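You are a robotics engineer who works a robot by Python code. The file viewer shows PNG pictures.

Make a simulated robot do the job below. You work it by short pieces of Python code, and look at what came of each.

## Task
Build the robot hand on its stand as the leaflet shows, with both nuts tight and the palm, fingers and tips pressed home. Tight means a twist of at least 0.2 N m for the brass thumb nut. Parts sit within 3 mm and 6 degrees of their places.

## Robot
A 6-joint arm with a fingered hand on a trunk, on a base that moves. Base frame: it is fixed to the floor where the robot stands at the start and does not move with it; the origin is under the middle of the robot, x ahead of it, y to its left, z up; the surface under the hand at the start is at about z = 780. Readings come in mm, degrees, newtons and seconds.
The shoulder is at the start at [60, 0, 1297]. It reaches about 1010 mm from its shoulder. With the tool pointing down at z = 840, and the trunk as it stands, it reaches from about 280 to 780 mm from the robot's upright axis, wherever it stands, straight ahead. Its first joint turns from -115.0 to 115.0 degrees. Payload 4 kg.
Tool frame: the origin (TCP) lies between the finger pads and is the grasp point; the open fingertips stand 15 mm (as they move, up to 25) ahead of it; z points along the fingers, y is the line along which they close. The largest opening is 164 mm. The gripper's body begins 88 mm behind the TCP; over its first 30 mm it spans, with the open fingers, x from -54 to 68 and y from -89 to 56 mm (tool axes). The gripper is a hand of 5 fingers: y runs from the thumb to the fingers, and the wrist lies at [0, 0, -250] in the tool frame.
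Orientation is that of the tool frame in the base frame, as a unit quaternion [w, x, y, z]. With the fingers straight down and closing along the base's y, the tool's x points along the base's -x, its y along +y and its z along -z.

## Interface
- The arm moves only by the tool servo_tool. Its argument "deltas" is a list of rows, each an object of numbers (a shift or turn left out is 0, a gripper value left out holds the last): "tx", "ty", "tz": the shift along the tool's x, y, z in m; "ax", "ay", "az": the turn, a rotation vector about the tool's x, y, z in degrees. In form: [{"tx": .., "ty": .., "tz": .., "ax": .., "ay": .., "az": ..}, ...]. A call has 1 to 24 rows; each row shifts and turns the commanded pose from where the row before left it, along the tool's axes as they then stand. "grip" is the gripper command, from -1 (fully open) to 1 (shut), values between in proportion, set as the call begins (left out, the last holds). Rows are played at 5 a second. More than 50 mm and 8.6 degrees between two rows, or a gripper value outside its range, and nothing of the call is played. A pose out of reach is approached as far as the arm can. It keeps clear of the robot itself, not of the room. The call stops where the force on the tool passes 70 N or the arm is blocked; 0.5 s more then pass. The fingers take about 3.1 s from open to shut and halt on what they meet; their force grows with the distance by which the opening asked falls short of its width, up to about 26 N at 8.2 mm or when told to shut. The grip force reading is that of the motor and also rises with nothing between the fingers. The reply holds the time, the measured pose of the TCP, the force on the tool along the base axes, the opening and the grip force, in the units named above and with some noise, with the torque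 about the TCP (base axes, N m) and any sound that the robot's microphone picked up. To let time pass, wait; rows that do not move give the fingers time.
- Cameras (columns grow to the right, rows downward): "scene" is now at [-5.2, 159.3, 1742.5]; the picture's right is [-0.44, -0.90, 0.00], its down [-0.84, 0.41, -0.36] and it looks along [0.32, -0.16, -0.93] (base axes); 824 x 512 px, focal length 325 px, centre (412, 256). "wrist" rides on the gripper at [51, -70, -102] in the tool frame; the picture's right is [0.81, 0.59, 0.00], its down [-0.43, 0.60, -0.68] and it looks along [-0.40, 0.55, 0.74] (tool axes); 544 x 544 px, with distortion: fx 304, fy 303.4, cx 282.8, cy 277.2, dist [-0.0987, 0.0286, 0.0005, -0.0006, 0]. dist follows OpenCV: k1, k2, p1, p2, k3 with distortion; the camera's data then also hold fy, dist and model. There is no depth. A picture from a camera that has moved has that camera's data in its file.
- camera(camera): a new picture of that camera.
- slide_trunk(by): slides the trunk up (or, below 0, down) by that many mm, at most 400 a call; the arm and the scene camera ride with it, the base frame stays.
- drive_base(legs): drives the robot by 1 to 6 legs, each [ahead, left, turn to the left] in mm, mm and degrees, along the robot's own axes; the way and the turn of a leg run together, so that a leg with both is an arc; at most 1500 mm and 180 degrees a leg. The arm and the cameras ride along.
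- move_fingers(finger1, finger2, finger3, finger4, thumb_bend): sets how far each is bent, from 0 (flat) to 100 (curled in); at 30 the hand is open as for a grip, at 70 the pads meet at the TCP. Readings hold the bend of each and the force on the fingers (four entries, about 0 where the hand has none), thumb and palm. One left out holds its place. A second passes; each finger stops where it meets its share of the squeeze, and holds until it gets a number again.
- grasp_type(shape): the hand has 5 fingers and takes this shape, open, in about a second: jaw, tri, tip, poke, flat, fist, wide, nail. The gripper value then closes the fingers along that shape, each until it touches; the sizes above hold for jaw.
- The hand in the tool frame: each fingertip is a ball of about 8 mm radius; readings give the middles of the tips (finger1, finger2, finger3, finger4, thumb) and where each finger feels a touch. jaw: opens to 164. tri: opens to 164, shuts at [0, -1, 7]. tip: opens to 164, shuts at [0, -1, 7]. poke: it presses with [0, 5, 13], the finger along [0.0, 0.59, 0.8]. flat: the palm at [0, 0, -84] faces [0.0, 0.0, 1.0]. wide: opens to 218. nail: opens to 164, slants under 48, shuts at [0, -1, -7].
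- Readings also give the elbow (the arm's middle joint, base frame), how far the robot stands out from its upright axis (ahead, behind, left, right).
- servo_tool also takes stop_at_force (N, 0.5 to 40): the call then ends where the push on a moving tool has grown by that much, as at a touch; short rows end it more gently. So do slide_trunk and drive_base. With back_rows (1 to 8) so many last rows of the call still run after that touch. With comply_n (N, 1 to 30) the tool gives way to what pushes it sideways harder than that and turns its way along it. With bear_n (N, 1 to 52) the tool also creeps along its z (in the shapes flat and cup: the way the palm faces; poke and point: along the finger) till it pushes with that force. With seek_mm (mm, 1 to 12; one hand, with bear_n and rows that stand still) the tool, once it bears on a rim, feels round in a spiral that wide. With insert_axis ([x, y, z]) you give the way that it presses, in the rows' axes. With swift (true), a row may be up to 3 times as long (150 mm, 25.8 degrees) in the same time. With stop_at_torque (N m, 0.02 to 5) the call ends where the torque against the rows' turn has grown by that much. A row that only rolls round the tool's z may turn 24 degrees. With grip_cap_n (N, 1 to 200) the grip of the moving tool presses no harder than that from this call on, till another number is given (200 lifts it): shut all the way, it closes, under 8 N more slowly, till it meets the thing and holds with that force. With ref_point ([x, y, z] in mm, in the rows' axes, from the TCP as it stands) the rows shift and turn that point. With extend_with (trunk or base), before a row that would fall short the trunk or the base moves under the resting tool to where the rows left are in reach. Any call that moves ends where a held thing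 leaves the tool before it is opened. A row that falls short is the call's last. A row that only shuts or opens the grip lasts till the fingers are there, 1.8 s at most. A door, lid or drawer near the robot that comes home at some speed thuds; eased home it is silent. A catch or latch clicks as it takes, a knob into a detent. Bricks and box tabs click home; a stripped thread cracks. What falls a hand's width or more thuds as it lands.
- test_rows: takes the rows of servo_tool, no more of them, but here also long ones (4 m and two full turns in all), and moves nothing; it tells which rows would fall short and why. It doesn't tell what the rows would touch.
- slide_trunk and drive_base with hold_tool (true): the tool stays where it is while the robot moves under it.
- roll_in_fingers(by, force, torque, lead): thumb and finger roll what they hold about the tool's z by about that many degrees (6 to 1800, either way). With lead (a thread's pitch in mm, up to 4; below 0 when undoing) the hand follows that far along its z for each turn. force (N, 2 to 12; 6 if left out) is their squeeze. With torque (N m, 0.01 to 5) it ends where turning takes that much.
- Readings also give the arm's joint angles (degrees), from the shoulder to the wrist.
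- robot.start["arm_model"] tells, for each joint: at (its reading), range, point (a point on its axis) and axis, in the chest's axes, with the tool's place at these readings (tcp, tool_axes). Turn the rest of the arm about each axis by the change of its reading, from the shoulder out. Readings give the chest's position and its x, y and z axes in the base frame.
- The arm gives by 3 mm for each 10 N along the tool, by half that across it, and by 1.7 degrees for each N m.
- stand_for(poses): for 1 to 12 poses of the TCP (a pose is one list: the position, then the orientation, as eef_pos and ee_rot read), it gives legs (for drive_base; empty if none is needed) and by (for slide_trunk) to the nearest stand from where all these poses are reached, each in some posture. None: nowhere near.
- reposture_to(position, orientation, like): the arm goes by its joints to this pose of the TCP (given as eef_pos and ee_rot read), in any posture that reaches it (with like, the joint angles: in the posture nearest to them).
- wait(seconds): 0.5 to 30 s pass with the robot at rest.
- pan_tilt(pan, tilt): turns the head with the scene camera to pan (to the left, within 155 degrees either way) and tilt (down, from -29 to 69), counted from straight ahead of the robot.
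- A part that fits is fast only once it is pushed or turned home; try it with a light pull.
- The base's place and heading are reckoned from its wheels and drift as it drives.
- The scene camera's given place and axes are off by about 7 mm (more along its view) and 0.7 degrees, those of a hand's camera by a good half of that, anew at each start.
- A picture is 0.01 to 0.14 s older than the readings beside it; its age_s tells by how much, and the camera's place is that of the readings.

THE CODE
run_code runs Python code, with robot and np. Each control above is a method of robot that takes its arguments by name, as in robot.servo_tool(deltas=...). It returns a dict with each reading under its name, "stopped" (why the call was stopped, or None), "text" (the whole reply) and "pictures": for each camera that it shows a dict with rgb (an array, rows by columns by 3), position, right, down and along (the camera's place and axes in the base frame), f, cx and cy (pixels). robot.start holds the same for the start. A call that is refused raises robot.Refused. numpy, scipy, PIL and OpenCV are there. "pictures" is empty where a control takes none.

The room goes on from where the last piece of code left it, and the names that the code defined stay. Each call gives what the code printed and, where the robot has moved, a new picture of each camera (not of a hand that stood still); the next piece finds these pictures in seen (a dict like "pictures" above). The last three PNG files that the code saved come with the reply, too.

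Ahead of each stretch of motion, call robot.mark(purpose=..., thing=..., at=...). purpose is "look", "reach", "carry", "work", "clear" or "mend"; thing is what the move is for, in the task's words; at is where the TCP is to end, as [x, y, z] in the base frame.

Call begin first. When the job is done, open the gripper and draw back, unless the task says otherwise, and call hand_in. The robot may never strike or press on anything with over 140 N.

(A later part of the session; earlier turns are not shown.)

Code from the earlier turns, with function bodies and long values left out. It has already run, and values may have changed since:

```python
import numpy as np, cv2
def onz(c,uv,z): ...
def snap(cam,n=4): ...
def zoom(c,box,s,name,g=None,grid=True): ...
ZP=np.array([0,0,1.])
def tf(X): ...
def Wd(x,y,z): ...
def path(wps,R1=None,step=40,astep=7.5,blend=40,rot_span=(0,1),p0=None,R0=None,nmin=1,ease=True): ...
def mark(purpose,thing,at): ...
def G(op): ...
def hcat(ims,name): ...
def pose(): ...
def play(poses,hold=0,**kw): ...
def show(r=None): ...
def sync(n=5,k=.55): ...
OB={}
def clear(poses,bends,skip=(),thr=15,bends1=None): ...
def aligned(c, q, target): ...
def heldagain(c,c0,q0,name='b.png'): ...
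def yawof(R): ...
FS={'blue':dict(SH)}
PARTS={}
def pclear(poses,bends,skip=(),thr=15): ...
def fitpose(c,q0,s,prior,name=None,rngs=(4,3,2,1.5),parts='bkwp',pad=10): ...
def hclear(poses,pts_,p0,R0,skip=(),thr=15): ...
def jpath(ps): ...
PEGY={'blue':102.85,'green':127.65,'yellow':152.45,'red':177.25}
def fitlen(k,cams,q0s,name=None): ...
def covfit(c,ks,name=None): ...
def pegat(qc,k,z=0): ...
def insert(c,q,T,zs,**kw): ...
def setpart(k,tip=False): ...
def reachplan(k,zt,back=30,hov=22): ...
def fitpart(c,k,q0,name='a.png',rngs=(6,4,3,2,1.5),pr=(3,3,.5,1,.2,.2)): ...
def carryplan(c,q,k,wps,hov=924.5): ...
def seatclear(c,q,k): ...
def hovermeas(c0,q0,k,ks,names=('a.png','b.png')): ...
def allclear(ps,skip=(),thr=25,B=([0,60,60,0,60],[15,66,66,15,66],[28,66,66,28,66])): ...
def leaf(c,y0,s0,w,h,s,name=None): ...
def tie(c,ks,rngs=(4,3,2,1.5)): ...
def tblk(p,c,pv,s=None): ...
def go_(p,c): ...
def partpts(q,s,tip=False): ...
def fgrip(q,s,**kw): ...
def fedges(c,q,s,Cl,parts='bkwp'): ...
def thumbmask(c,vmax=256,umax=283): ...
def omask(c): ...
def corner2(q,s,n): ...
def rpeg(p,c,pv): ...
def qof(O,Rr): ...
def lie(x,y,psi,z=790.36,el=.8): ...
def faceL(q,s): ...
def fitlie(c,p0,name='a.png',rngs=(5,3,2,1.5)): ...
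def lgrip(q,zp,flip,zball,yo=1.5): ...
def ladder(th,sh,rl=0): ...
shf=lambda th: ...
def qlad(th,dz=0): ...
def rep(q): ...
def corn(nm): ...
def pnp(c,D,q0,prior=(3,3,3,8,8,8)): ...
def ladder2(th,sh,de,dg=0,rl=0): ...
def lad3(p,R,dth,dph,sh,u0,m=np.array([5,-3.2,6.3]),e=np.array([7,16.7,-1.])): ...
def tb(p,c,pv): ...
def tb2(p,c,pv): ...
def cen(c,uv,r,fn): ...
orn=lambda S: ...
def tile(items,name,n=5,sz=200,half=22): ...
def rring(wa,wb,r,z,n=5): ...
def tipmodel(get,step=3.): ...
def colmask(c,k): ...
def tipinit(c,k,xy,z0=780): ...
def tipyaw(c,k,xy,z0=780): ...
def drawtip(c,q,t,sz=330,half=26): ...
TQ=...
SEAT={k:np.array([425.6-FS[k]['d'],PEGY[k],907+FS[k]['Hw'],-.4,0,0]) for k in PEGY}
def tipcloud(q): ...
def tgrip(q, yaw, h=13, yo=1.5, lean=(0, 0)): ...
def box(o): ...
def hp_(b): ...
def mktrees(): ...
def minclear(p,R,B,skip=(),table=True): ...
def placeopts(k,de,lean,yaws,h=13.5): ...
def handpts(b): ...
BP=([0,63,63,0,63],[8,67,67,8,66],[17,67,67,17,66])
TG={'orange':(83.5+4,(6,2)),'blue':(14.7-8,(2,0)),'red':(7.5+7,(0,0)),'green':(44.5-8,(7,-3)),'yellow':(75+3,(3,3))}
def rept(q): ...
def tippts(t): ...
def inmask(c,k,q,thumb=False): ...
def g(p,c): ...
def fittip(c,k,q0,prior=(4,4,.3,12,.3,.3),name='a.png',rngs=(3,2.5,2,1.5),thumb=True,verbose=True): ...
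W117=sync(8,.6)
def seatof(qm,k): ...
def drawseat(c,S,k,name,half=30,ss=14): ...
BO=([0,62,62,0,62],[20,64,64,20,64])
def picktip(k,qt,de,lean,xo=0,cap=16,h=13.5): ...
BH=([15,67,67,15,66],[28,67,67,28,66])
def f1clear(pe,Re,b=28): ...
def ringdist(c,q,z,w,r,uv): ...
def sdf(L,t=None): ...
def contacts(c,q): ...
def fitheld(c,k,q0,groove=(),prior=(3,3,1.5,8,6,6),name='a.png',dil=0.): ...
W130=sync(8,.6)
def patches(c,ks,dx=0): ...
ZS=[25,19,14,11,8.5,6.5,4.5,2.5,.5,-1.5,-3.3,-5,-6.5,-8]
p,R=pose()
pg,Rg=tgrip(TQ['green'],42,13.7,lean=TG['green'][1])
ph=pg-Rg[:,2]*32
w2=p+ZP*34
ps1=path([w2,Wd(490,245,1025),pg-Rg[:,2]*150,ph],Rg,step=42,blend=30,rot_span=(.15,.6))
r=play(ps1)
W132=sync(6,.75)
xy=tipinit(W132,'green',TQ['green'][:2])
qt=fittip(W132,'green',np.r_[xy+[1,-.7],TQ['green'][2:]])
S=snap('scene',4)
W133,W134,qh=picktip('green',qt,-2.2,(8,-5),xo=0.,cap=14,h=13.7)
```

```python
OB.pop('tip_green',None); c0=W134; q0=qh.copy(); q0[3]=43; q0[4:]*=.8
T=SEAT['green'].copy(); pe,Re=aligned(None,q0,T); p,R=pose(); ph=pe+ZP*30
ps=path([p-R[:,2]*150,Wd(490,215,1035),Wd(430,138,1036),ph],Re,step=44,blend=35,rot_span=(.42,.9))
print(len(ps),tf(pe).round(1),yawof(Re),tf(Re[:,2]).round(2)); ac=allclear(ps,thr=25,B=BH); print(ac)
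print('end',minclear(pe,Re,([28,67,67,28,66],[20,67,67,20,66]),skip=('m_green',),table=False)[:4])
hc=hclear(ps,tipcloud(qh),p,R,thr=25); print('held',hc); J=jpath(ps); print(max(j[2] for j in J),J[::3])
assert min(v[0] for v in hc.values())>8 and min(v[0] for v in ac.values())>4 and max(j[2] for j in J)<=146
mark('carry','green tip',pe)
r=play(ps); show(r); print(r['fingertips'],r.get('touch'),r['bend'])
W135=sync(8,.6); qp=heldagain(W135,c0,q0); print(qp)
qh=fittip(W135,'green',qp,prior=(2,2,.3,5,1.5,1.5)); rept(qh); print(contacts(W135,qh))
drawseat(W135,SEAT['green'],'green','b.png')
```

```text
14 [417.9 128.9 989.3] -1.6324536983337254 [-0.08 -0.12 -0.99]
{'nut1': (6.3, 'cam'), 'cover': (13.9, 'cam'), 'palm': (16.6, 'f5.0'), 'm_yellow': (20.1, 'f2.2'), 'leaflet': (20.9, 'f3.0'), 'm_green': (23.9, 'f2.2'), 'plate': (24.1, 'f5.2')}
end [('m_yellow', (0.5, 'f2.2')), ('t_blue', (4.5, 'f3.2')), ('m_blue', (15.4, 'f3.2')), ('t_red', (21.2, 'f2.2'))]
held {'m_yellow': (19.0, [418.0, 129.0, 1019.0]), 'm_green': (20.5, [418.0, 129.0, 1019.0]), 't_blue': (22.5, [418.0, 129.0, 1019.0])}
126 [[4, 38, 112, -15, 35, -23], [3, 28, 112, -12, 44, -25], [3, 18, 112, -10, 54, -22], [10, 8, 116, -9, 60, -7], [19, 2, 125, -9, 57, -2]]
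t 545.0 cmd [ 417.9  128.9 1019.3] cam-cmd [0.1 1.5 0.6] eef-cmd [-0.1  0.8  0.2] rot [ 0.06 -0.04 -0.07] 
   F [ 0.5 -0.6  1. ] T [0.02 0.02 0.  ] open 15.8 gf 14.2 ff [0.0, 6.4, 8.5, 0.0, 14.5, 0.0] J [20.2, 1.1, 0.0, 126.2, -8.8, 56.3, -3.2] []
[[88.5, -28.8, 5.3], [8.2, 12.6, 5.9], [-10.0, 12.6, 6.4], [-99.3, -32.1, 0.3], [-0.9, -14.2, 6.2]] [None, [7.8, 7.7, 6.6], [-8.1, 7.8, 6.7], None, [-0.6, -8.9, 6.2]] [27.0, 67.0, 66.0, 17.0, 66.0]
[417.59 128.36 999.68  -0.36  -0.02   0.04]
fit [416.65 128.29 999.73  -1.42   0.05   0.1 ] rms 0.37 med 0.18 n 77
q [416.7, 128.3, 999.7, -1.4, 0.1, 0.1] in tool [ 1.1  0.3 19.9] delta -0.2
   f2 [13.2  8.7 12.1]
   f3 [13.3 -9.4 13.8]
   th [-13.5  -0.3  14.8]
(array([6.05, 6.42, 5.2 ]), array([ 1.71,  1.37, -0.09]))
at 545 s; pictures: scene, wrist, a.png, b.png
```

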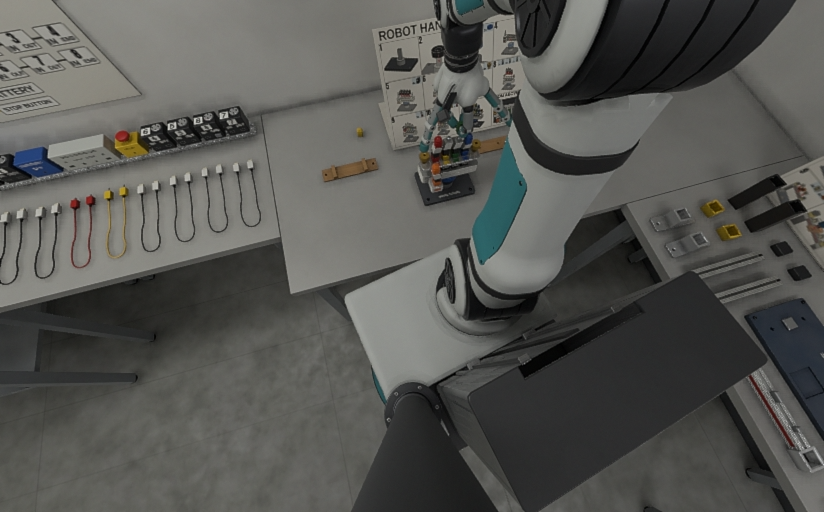

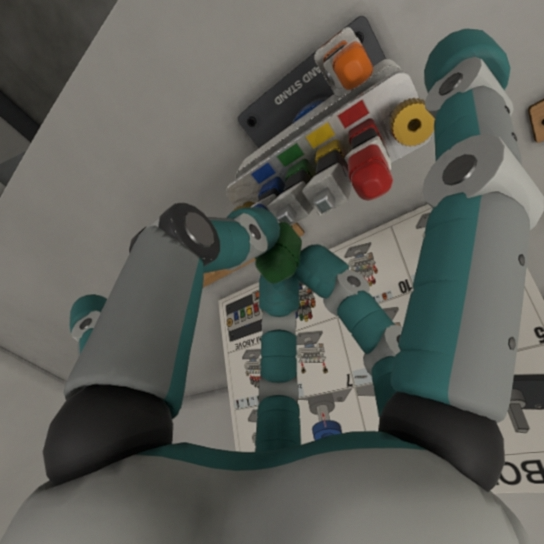

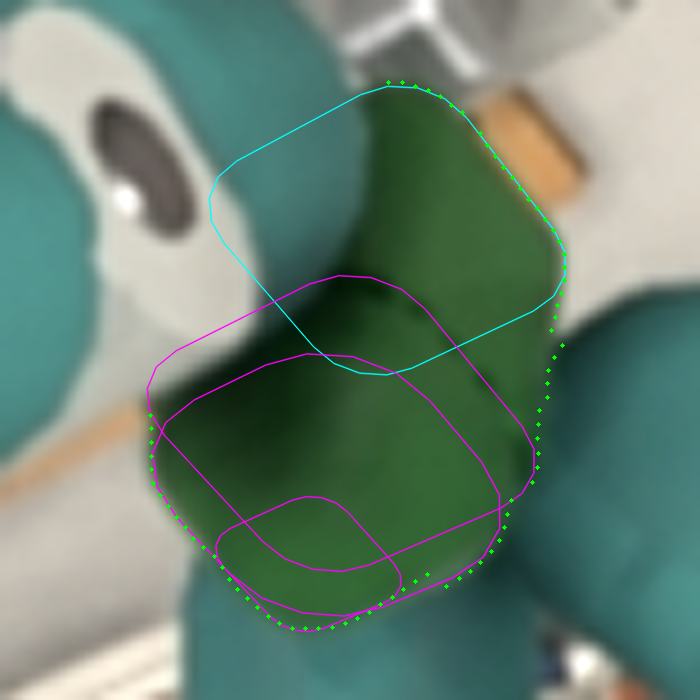

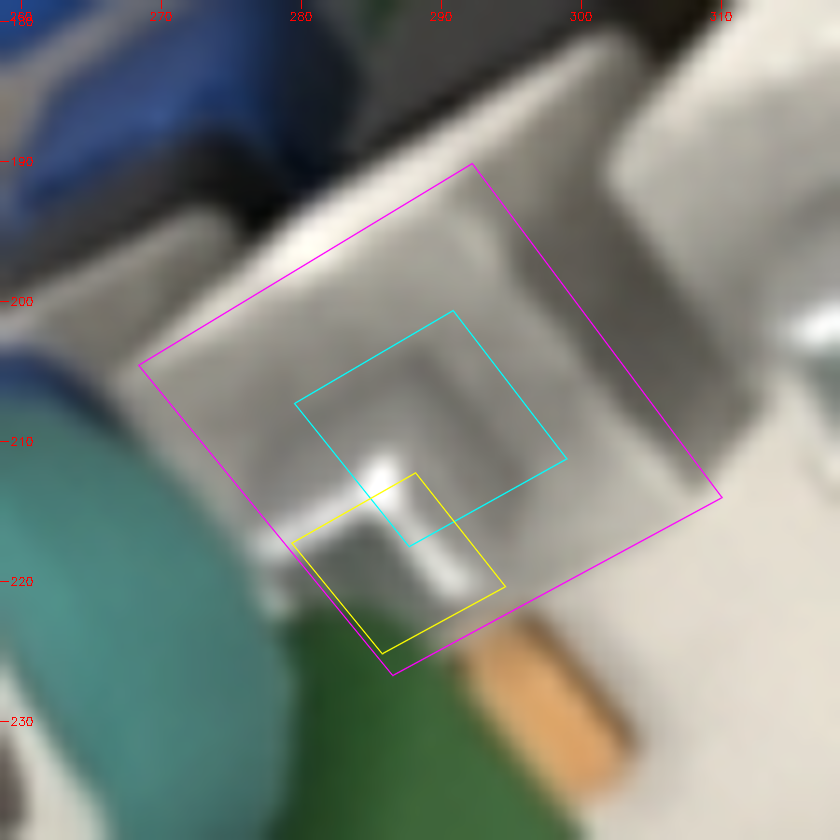

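```python
patches(W135,(0,1,2,3),0)
qm=fitpose(thumbmask(dict(W135)),np.array([425.6,PEGY['green']-1.2,907,-.4,0,0]),FS['green'],[3,3,.15,1,.15,.15],name='a.png',rngs=(2,1.5,1.2),pad=15)
S1=seatof(qm,'green'); print(S1); drawseat(W135,S1,'green','b.png')
print(tf(onz(W135,(285.6,219.8),SEAT['green'][2]+10.1)))
```

```text
0 [263.1 172.9] [407.3  101.17 907.  ]
1 [290.2 154.9] [407.58 126.24 907.  ]
2 [319.9 135.4] [407.86 151.16 907.  ]
3 [353.  113.8] [407.99 176.23 907.  ]
fit [425.08 126.13 907.    -1.33  -0.08   0.17] rms 0.48 med 0.26 n 69
[417.26 126.41 969.47  -1.33  -0.08   0.17]
[417.73 126.63 979.55]
at 545 s; pictures: a.png, b.png
```

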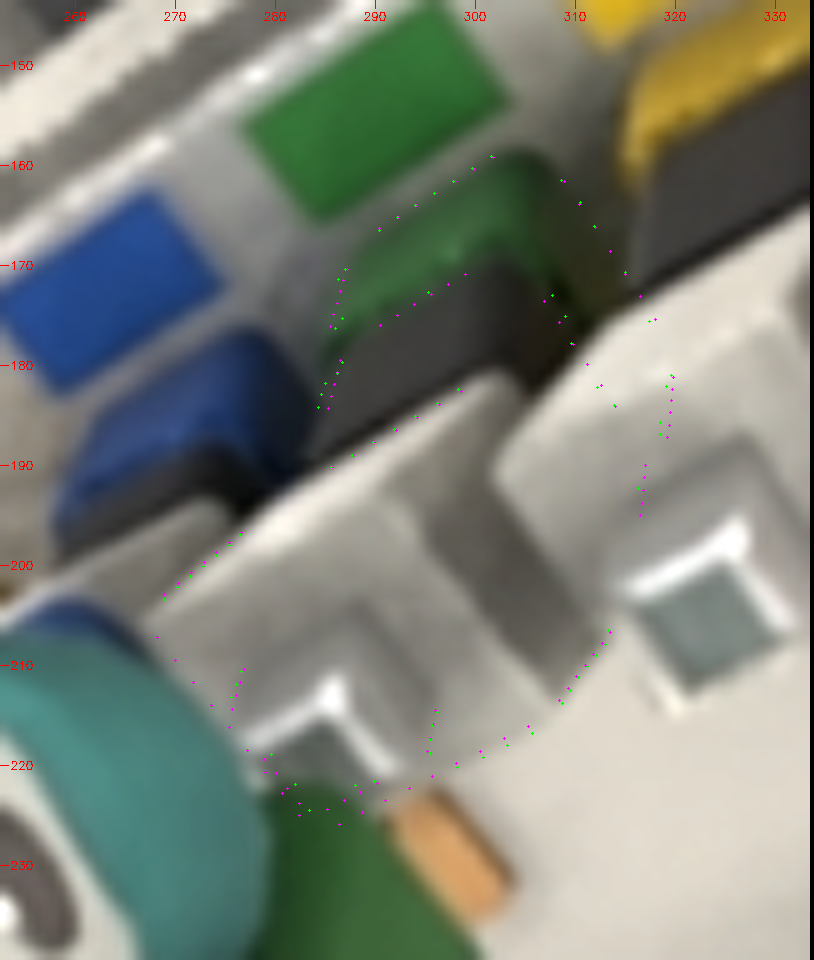

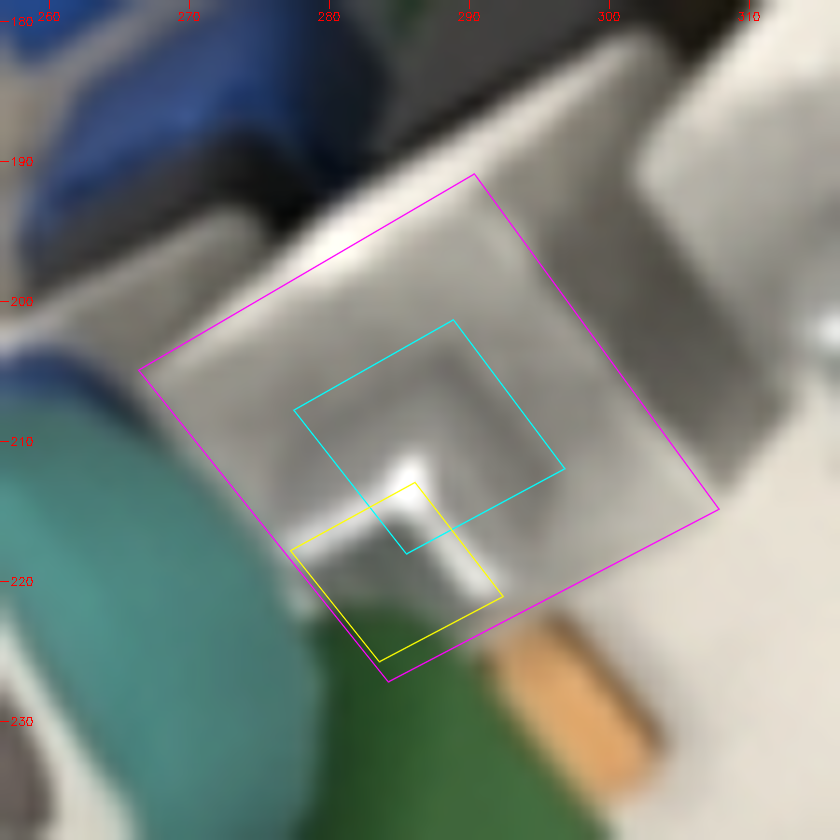

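```python
T=np.array([417.5,126.15,969.45,-.6,0,0]); qh[3]=-1.0
mark('work','green tip',aligned(None,qh,T)[0])
r=insert(W135,qh,T,ZS,stop_at_force=14); print(r.get('touch'))
W136=sync(6,0); zoom(W136,(210,170,340,300),7,'a.png');
```

```text
t 548.4 cmd [418.7 127.5 990. ] cam-cmd [-0.7  0.3  0.1] eef-cmd [-0.7 -0.9 -0.1] rot [-0.05  0.   -0.08] 
   F [-1.1  1.3  4.2] T [-0.01  0.02 -0.02] open 16.0 gf 13.4 ff [0.0, 6.7, 8.5, 0.1, 15.8, 0.0] J [20.5, 4.1, 0.0, 127.6, -9.5, 51.6, -3.0] ['heard: snap', "stopped in row 14: the force on the tool changed by as much as was asked; the commanded pose now lies on the row's line, as far along as the tool got"]
  height over seat 0.7 meas 0.7 [[9.4, 12.0, 5.4], [-9.0, 11.3, 6.0]] [0.1, -15.2, 5.2]
[None, [9.3, 7.4, 6.2], [-7.0, 6.9, 6.0], None, [0.0, -10.2, 5.9]]
at 548 s; pictures: scene, wrist, a.png
```

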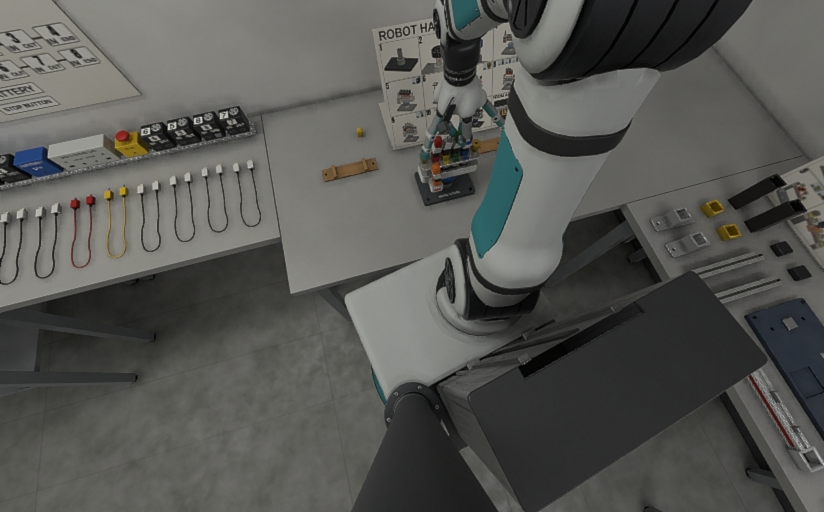

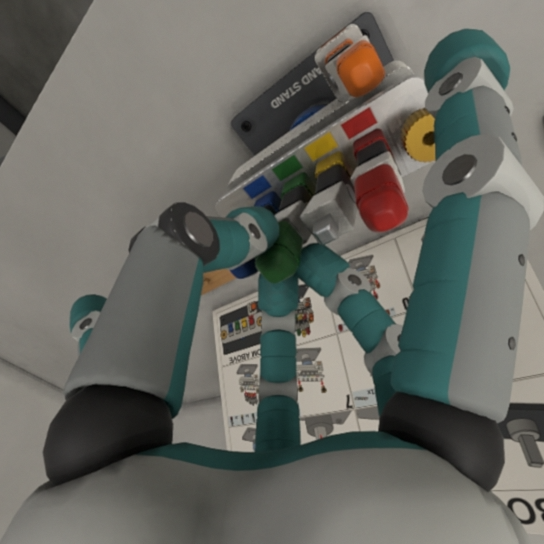

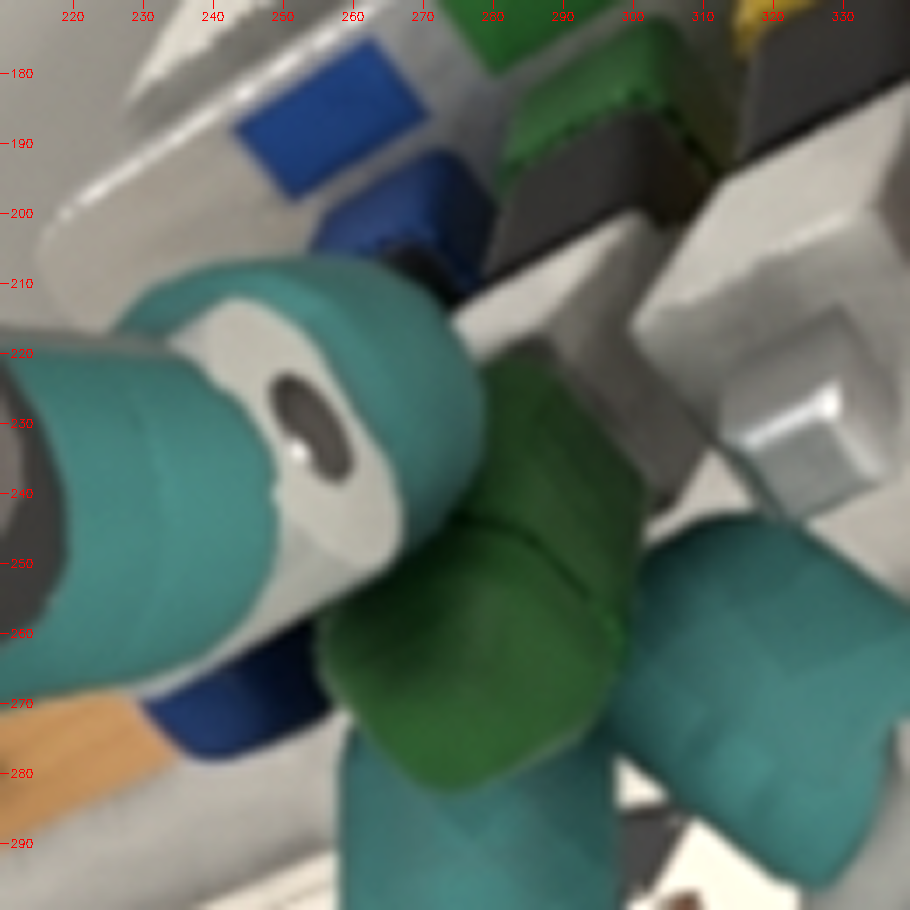

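```python
PARTS['t_green']=tipcloud(SEAT['green']); mktrees()
TQ['yellow']=np.array([660.5,332.7,780,75,0,0])
for de,ln in((0,(3,3)),(1,(3,3)),(1,(5,3)),(1,(4,4)),(2,(4,3))):
    pg,Rg=tgrip(TQ['yellow'],75+de,13.7,lean=ln); print(de,ln,minclear(pg,Rg,BP,skip=('tip_yellow',))[:4])
p,R=pose(); TG['yellow']=(76,(5,3)); pg,Rg=tgrip(TQ['yellow'],76,13.7,lean=TG['yellow'][1]); ph=pg-Rg[:,2]*32
w2=p-R[:,2]*36
ps1=path([w2,Wd(470,220,1030),Wd(620,345,950),ph],Rg,step=45,astep=8.3,blend=35,rot_span=(.15,.9))
print(len(ps1),[tf(a).round().tolist() for a,b in ps1])
ac=allclear(ps1+[(pg,Rg)],thr=25,B=BO[:1],skip=('tip_yellow',)); print(ac); print(jpath(ps1+[(pg,Rg)])[::3])
```

```text
0 (3, 3) [('rest1', (3.0, 'f1.2')), ('table', (8.1, 'f4.2')), ('leaflet', (9.0, 'f4.2')), ('rest', (12.2, 'f1.2'))]
1 (3, 3) [('rest1', (4.0, 'f1.2')), ('table', (8.1, 'f4.2')), ('leaflet', (10.7, 'f4.2')), ('rest', (12.2, 'f1.2'))]
1 (5, 3) [('rest1', (4.6, 'f1.2')), ('table', (9.1, 'f4.2')), ('leaflet', (11.2, 'f4.2')), ('rest', (13.2, 'f1.2'))]
1 (4, 4) [('rest1', (5.7, 'f1.2')), ('table', (6.9, 'f4.2')), ('leaflet', (10.9, 'f4.2')), ('rest', (14.4, 'f1.2'))]
2 (4, 3) [('rest1', (5.4, 'f1.2')), ('table', (8.6, 'f4.2')), ('leaflet', (12.5, 'f5.0')), ('rest', (12.7, 'f1.2'))]
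15 [[420.0, 129.0, 1002.0], [427.0, 142.0, 1023.0], [443.0, 172.0, 1028.0], [460.0, 202.0, 1028.0], [482.0, 228.0, 1023.0], [506.0, 250.0, 1011.0], [530.0, 270.0, 998.0], [555.0, 291.0, 985.0], [579.0, 311.0, 972.0], [604.0, 331.0, 958.0], [625.0, 342.0, 933.0], [638.0, 342.0, 901.0], [650.0, 339.0, 869.0], [659.0, 338.0, 843.0], [664.0, 337.0, 832.0]]
{'leaflet': (-9.0, 'f4.2'), 't_green': (7.6, 'f5.2'), 'm_yellow': (11.1, 'f2.2'), 'rest1': (14.4, 'f1.2'), 't_blue': (15.4, 'f3.2'), 'm_green': (16.2, 'f2.2'), 't_red': (21.7, 'f5.2'), 'rest': (23.9, 'f1.2')}
[[20, 3, 127, -9, 53, -3], [10, 6, 119, -8, 59, -3], [2, 19, 107, -6, 59, -20], [-2, 34, 90, -4, 61, -39], [-2, 48, 80, -4, 57, -62], [-1, 57, 75, -4, 53, -62]]
at 548 s; pictures: none, as the robot has not moved
```

```python
best=[]
for wp,span in(([Wd(465,230,1030),Wd(600,372,935)],(.12,.8)),([Wd(460,240,1030),Wd(590,380,930),Wd(650,350,865)],(.12,.8)),([Wd(460,240,1030),Wd(590,375,930),Wd(655,350,870)],(.1,.7))):
    ps1=path([w2]+wp+[ph],Rg,step=45,astep=8.3,blend=35,rot_span=span)
    ac=allclear(ps1,thr=25,B=BO[:1],skip=('tip_yellow',)); print(len(ps1),ac,clear(ps1,BO[0],thr=25).get('leaflet')); best.append(ps1)
```

```text
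16 {'t_green': (7.4, 'f5.2'), 'm_yellow': (10.9, 'f2.2'), 'leaflet': (12.1, 'f4.2'), 't_blue': (15.0, 'f3.2'), 'm_green': (15.8, 'f2.2'), 't_red': (21.8, 'f5.2')} (12.1, 'f4.2', [583.0, 353.0, 946.0])
16 {'t_green': (7.5, 'f5.2'), 'm_yellow': (11.0, 'f2.2'), 'leaflet': (13.5, 'f4.2'), 't_blue': (15.2, 'f3.2'), 'm_green': (16.0, 'f2.2'), 't_red': (21.6, 'f5.2')} (13.5, 'f4.2', [664.0, 337.0, 832.0])
18 {'t_green': (7.1, 'f5.2'), 'm_yellow': (10.1, 'f2.2'), 'leaflet': (13.5, 'f4.2'), 't_blue': (14.1, 'f3.2'), 'm_green': (15.0, 'f2.2'), 't_red': (21.6, 'f5.2')} (13.5, 'f4.2', [664.0, 337.0, 832.0])
at 548 s; pictures: none, as the robot has not moved
```

```python
ps1=best[1]
mark('clear','green tip',w2)
r=play([],1,grip=G(31)); print(r['opening'],r['finger forces'],r['bend'])
mark('reach','yellow tip',pg)
r=play(ps1); show(r)
W137=sync(6,.75)
xy=tipinit(W137,'yellow',TQ['yellow'][:2]); print(xy)
qt=fittip(W137,'yellow',np.r_[xy+[1.2,0],TQ['yellow'][2:]])
```

```text
31.0 [0.0, 0.0, 0.0, 0.0, 0.1, 0.1] [7.0, 62.0, 63.0, 0.0, 63.0]
t 554.6 cmd [663.6 336.9 831.9] cam-cmd [ 0.1 -0.3 -1.8] eef-cmd [-0.8 -1.7 -1.7] rot [0.15 0.18 0.09] 
   F [-0.   0.7  0.6] T [ 0.   -0.01  0.02] open 31.4 gf 0.1 ff [0.1, 0.1, 0.0, 0.0, 0.1, 0.1] J [-1.1, 53.3, 0.0, 76.3, -4.0, 55.4, -61.9] []
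[660.05 333.12]
fit [661.35 332.61 779.88  75.14   0.03  -0.36] rms 0.43 med 0.22 n 65
at 555 s; pictures: scene, wrist, a.png
```

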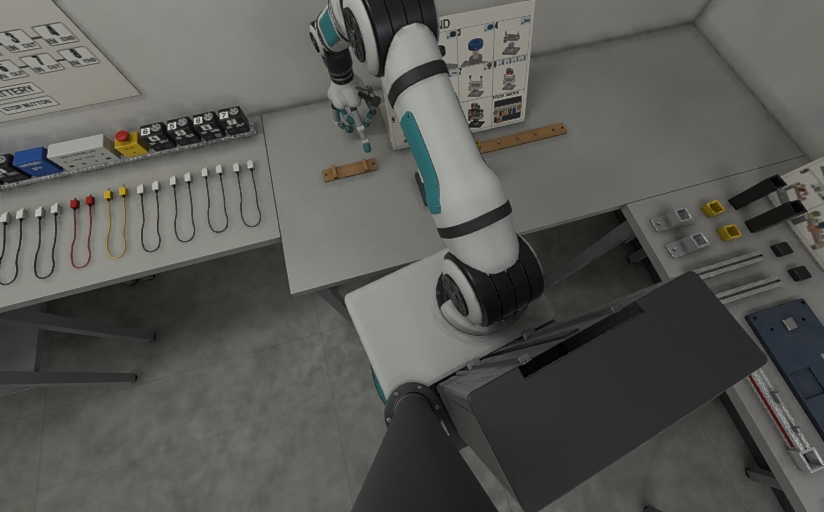

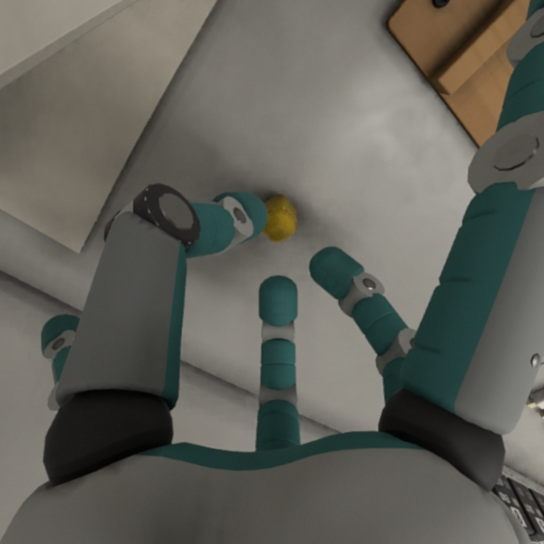

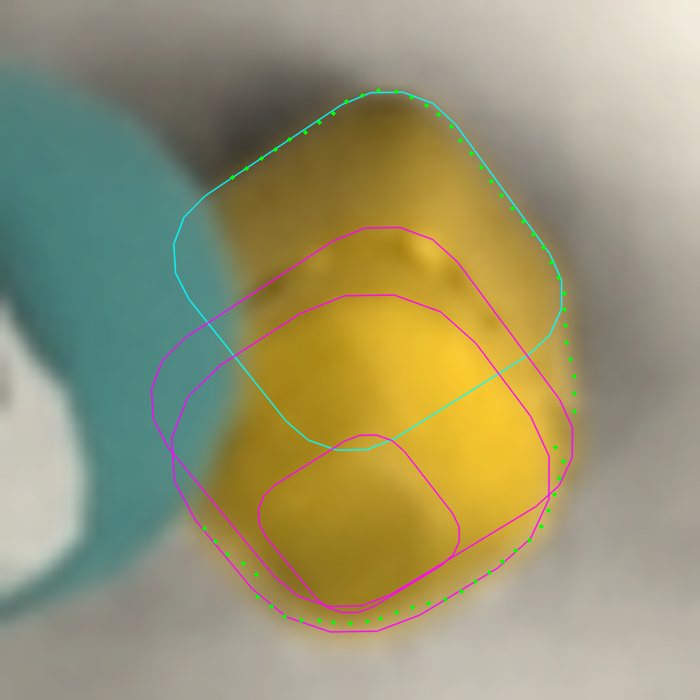

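```python
W138,W139,qh=picktip('yellow',qt,.8,(5,3),xo=0.,cap=14,h=13.7); print(contacts(W139,qh))
```

```text
t 555.9 cmd [662.1 334.5 799.9] cam-cmd [ 0.8  0.2 -0.4] eef-cmd [ 0.2  0.4 -1.5] rot [ 0.24  0.07 -0.  ] 
   F [-0.1  0.4  0.8] T [ 0.01 -0.01  0.02] open 31.4 gf 0.0 ff [0.1, 0.0, 0.0, 0.0, 0.0, 0.1] J [-1.0, 56.4, 0.0, 75.8, -4.2, 52.9, -61.7] []
fit [660.47 332.22 781.54  76.73  -0.18  -0.36] rms 0.33 med 0.11 n 97
corr [-1.1 -0.5  2.1]
t 557.8 cmd [661.2 334.2 801.6] cam-cmd [-1.3  0.6 -1.3] eef-cmd [ 0.7 -0.3  0.1] rot [0.26 0.08 0.01] 
   F [ 0.7 -0.5  0.7] T [ 0.03 -0.03  0.  ] open 17.2 gf 13.7 ff [0.0, 7.6, 5.7, 0.0, 12.8, 0.1] J [-1.0, 55.9, 0.0, 76.3, -4.2, 52.8, -61.8] ['mean force: [0.02, 0.13, 0.07]']
[[96.8, -30.9, 2.3], [7.9, 12.8, 5.6], [-9.1, 12.9, 6.3], [-95.3, -31.3, 1.8], [0.4, -15.4, 6.0]] [None, [6.2, 6.4, 7.0], [-9.1, 6.9, 6.4], None, [-1.0, -9.4, 6.2]] [21.0, 67.0, 67.0, 21.0, 66.0]
fit [661.6  331.8  781.6   76.08  -0.8   -0.04] rms 0.21 med 0.11 n 73
q [661.6, 331.8, 781.6, 76.1, -0.8, -0.0] in tool [-2.1 -0.5 19.9] delta -0.0
   f2 [14.4  9.1 13.8]
   f3 [14.3 -7.8 12.1]
   th [-13.8   1.7  15.1]
(array([7.23, 6.68, 5.57]), array([ 0.88,  1.41, -0.39]))
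at 558 s; pictures: scene, wrist, b.png, a.png
```

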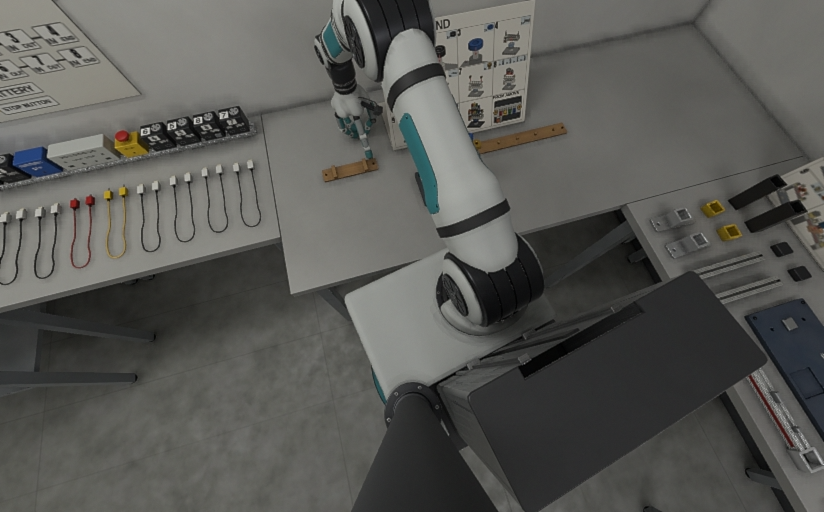

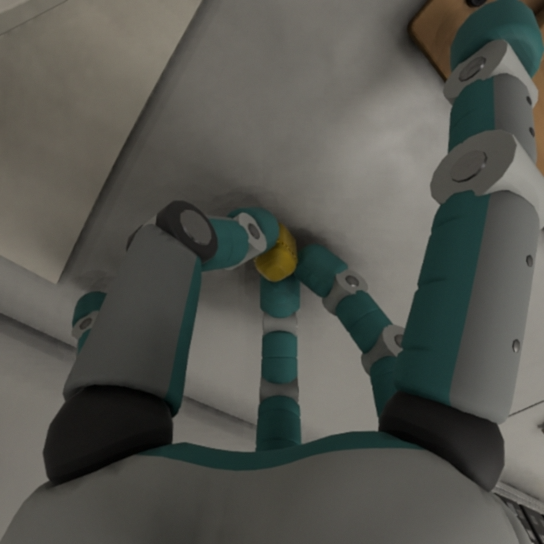

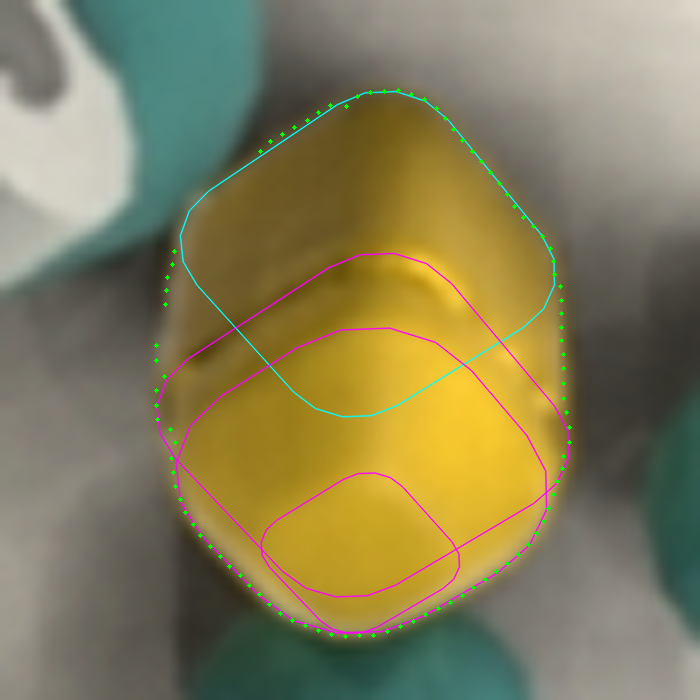

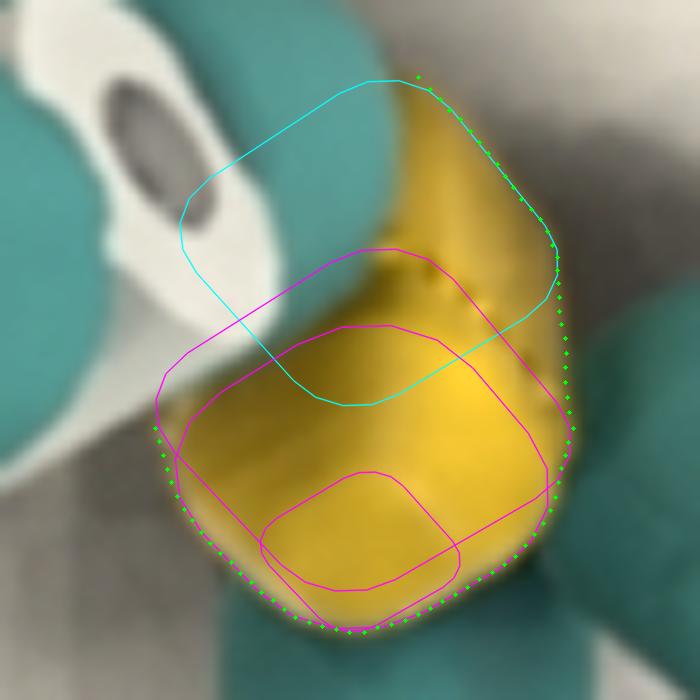

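```python
OB.pop('tip_yellow',None)
qh=fitheld(W139,'yellow',np.r_[qh[:2]+[.7,.6],780.4,qh[3:]],prior=(3,3,.4,6,2,2),dil=.25,name=None); rept(qh)
c0=W139; q0=qh.copy()
T=SEAT['yellow'].copy(); pe,Re=aligned(None,q0,T); p,R=pose(); ph=pe+ZP*30
ps=path([Wd(660,345,860),Wd(585,380,940),Wd(455,245,1042),Wd(422,162,1042),ph],Re,step=45,astep=8.3,blend=35,rot_span=(.22,.9))
print(len(ps),tf(pe).round(1),yawof(Re),tf(Re[:,2]).round(2)); ac=allclear(ps,thr=25,B=BH); print(ac)
print('end',minclear(pe,Re,([28,67,67,28,66],[20,67,67,20,66]),skip=('m_yellow',),table=False)[:4])
hc=hclear(ps,tipcloud(qh),p,R,thr=25); print('held',hc); J=jpath(ps); print(max(j[2] for j in J),J[::3])
assert min(v[0] for v in hc.values())>8 and min(v[0] for k_,v in ac.items() if not k_.startswith('rest'))>8 and max(j[2] for j in J)<=146
mark('carry','yellow tip',pe)
r=play(ps); show(r); print(r['fingertips'],r.get('touch'),r['bend'])
W140=sync(8,.6); qp=heldagain(W140,c0,q0); print(qp)
qh=fitheld(W140,'yellow',qp,prior=(2,2,.4,5,1.5,1.5),dil=.2); rept(qh)
drawseat(W140,SEAT['yellow'],'yellow','b.png')
```

```text
held [662.17 332.13 780.39  76.18  -1.28   0.17] sd [0.2  0.32 0.31 1.64 1.04 0.66] sil mean -0.03 contacts [array([6.9, 6. , 6.2]), array([0.8, 0.6, 0.2])]
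q [662.2, 332.1, 780.4, 76.2, -1.3, 0.2] in tool [-2.6  0.1 21. ] delta -0.1
   f2 [13.8  9.6 15.1]
   f3 [13.7 -7.3 13.5]
   th [-14.5   2.2  16.2]
16 [419.1 153.9 997.5] -0.49824375545954996 [-0.07  0.06 -1.  ]
{'rest1': (10.0, 'f1.2'), 'leaflet': (18.6, 'f5.0'), 'rest': (19.8, 'f1.2'), 't_green': (20.4, 'f3.2'), 't_red': (22.5, 'f2.2')}
end [('t_red', (2.2, 'f2.2')), ('t_green', (3.7, 'f3.2')), ('m_green', (11.3, 'f3.2')), ('m_red', (12.0, 'f2.2'))]
held {'t_red': (18.7, [419.0, 154.0, 1027.0]), 't_green': (16.4, [419.0, 154.0, 1027.0]), 'm_yellow': (20.6, [419.0, 154.0, 1027.0])}
125 [[-1, 55, 76, -4, 54, -62], [-4, 44, 84, -4, 58, -59], [-4, 29, 98, -1, 58, -37], [3, 14, 112, 1, 59, -22], [13, 2, 121, 3, 61, -9], [23, 1, 125, 3, 58, -13]]
t 561.4 cmd [ 419.1  153.9 1027.5] cam-cmd [-0.7  0.2 -1.3] eef-cmd [-1.4 -1.5 -1.1] rot [ 0.07  0.38 -0.27] 
   F [ 0.2  0.1 -0.2] T [ 0.   -0.01 -0.01] open 17.0 gf 13.7 ff [0.0, 8.2, 5.8, 0.0, 13.7, 0.0] J [23.4, 0.5, 0.0, 125.4, 3.1, 58.6, -14.3] []
[[89.3, -29.1, 4.9], [9.0, 11.8, 5.8], [-9.1, 12.9, 6.3], [-89.2, -29.4, 4.5], [0.4, -15.4, 6.0]] [None, [7.3, 7.3, 6.2], [-9.2, 7.1, 6.0], None, [0.1, -10.1, 6.1]] [27.0, 67.0, 67.0, 27.0, 66.0]
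[ 417.09  152.15 1005.65   -0.25    0.24    0.03]
held [ 416.66  151.97 1005.45   -2.2     0.02    0.38] sd [0.37 0.16 0.37 1.66 0.55 1.06] sil mean 0.0 contacts [array([7. , 6.3, 5.9]), array([2.6, 1.1, 0.6])]
q [416.7, 152.0, 1005.5, -2.2, 0.0, 0.4] in tool [-2.8 -0.3 21.2] delta 1.9
   f2 [12.7 11.3 15.4]
   f3 [14.3 -6.7 13.7]
   th [-14.2   1.8  16.3]
at 561 s; pictures: scene, wrist, a.png, b.png
```

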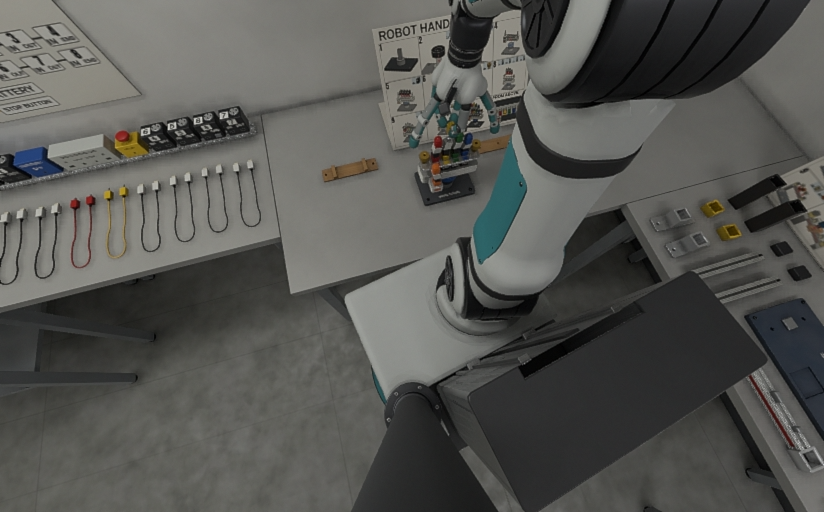

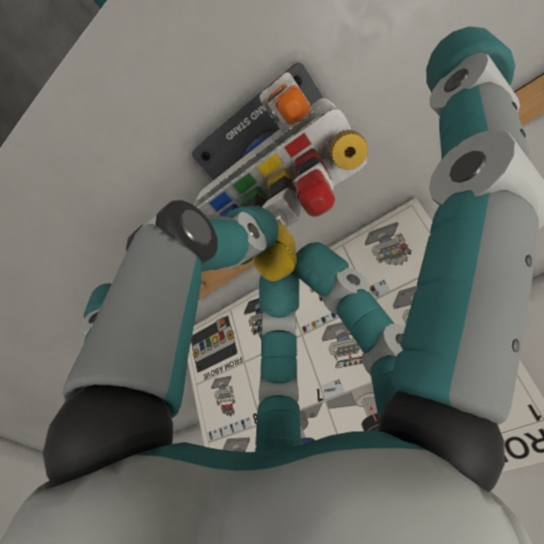

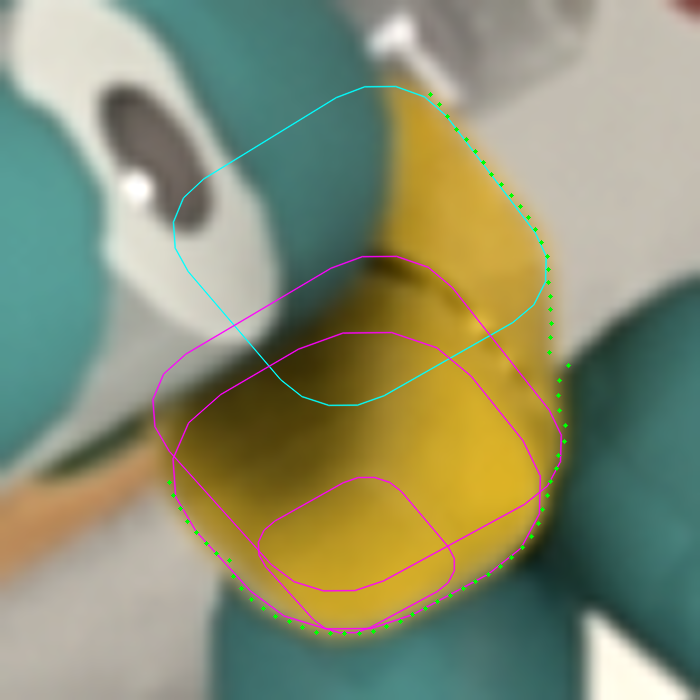

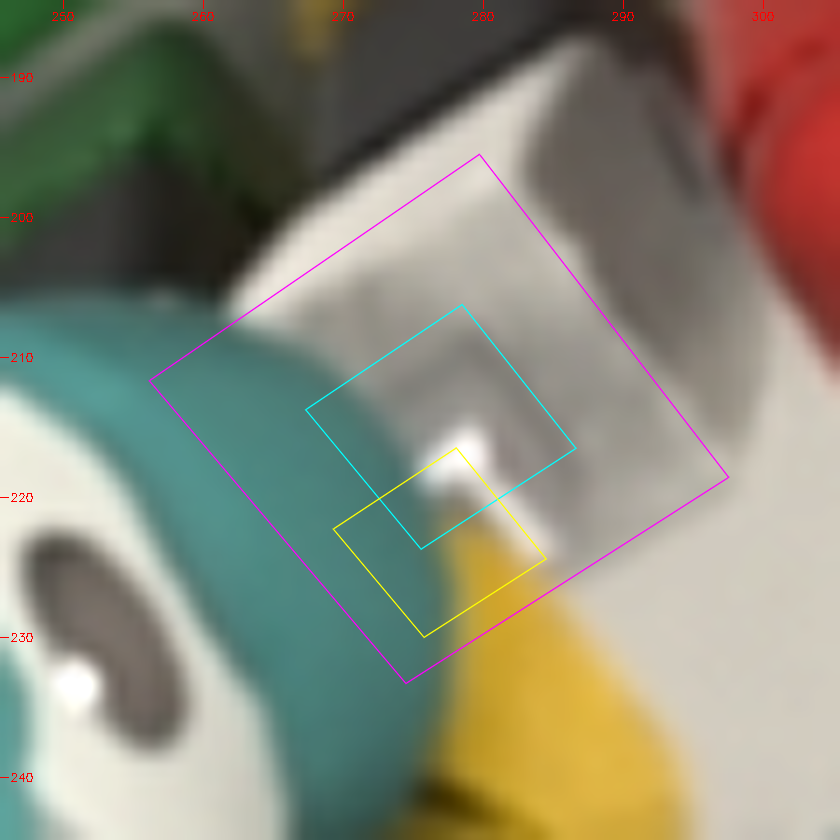

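```python
patches(W140,(0,1,2,3),0)
qm=fitpose(thumbmask(dict(W140)),np.array([426.1,PEGY['yellow'],907,-.4,0,0]),FS['yellow'],[3,3,.15,1,.15,.15],name=None,rngs=(2,1.5,1.2),pad=15)
S1=seatof(qm,'yellow'); print(S1); drawseat(W140,S1,'yellow','b.png')
hcat([zoom(W139,(248,212,305,288),9,None),zoom(W140,(248,212,305,288),9,None)],'a.png')
hcat([zoom(W130,(248,212,305,288),9,None),zoom(W117,(248,212,305,288),9,None)],'c.png')
```

```text
0 [220.2 201.2] [407.68 102.35 907.  ]
1 [244.3 183.5] [408.03 127.54 907.  ]
2 [269.6 165. ] [408.27 152.12 907.  ]
3 [297.2 145. ] [408.45 177.26 907.  ]
fit [425.71 152.58 907.01  -0.92  -0.06   0.06] rms 0.45 med 0.31 n 56
[417.94 152.78 976.37  -0.92  -0.06   0.06]
at 561 s; pictures: b.png, a.png, c.png
```

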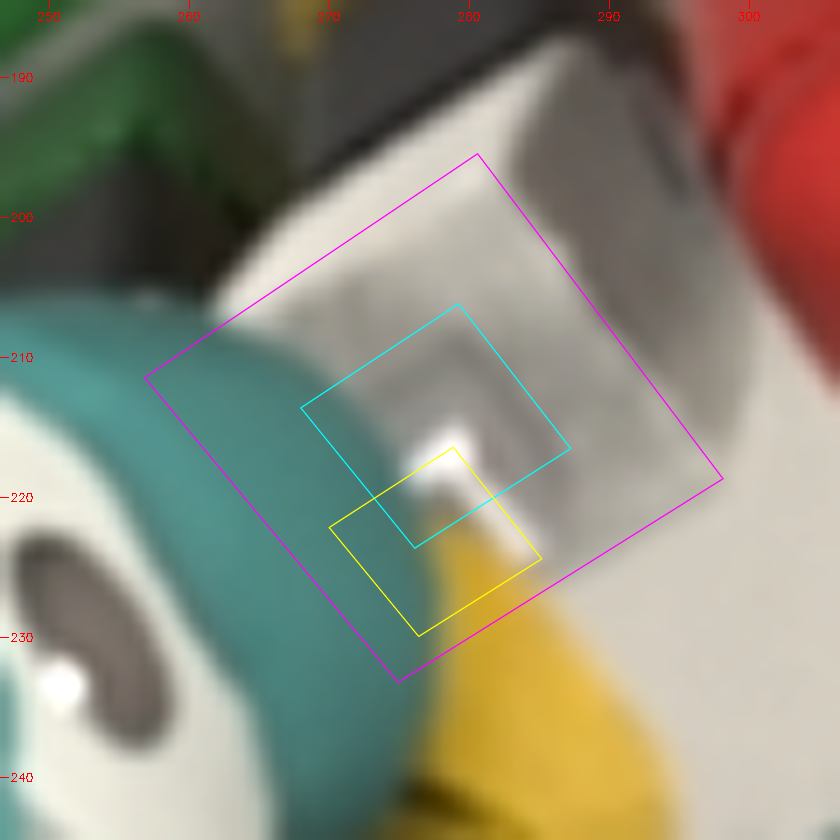

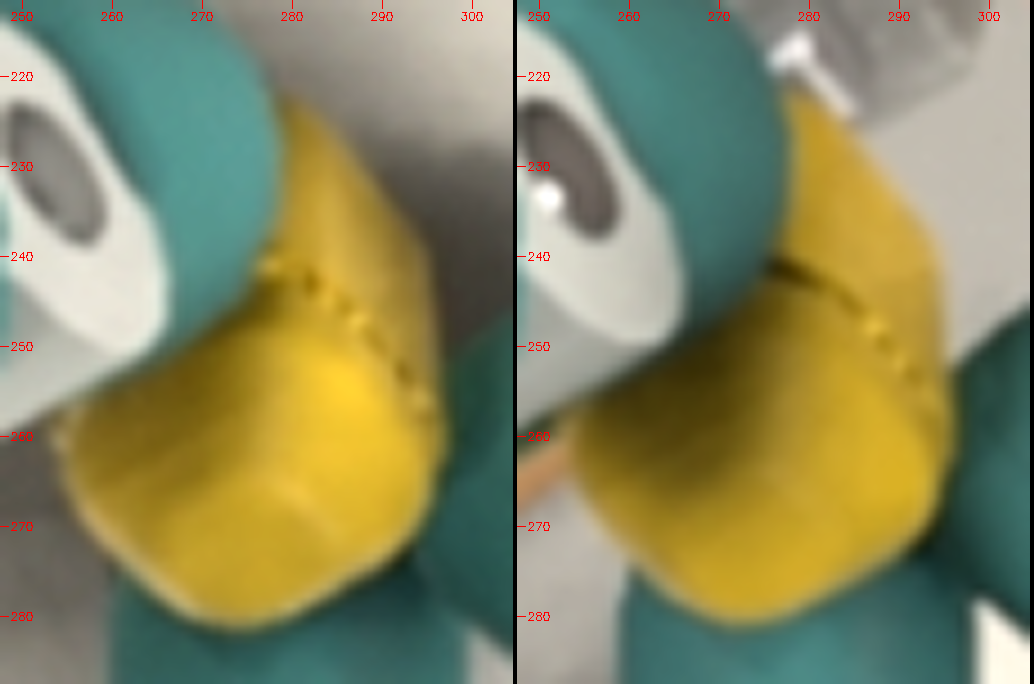

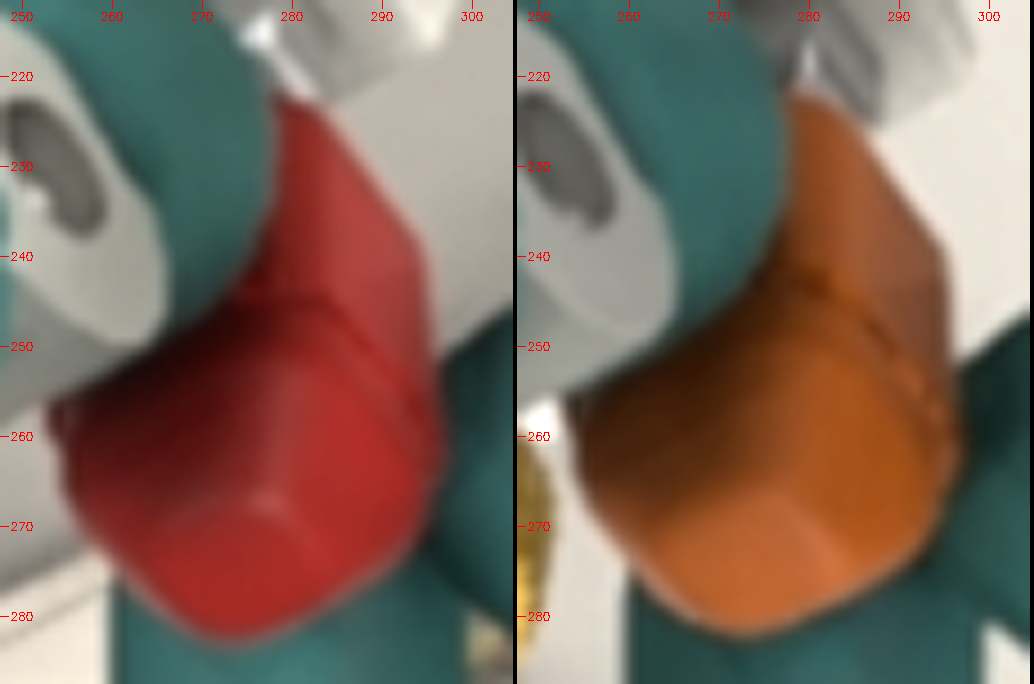

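```python
p,R=pose(); q=qh.copy(); q[:3]=tf(p+R@np.array([-2.45,-.6,20.7])); q[3]=-1.6; q[4:]=[0,.3]; print(q)
T=np.array([418.27,152.38,976.4,-.6,0,0])
mark('work','yellow tip',aligned(None,q,T)[0])
r=insert(W140,q,T,ZS+[-9.3],stop_at_force=14); print(r.get('touch'))
W141=sync(6,0); zoom(W141,(210,170,340,300),7,'a.png');
```

```text
[ 416.43  152.29 1006.03   -1.6     0.      0.3 ]
t 564.7 cmd [420.1 153.6 998.7] cam-cmd [-1.3 -0.1 -0.1] eef-cmd [-1.   0.2  0.1] rot [-0.15 -0.18 -0.18] 
   F [0.1 0.8 4.5] T [0.02 0.   0.05] open 18.4 gf 14.0 ff [0.0, 8.6, 6.5, 0.0, 15.8, 0.1] J [23.1, 3.2, 0.0, 127.0, 3.1, 53.8, -15.2] ['heard: snap', "stopped in row 14: the force on the tool changed by as much as was asked; the commanded pose now lies on the row's line, as far along as the tool got"]
  height over seat 1.6 meas 1.6 [[10.4, 10.9, 6.4], [-8.5, 12.1, 4.7]] [0.4, -15.4, 6.0]
[None, [7.4, 7.3, 5.7], [-9.1, 6.8, 5.0], None, [-0.8, -10.1, 5.9]]
at 565 s; pictures: scene, wrist, a.png
```

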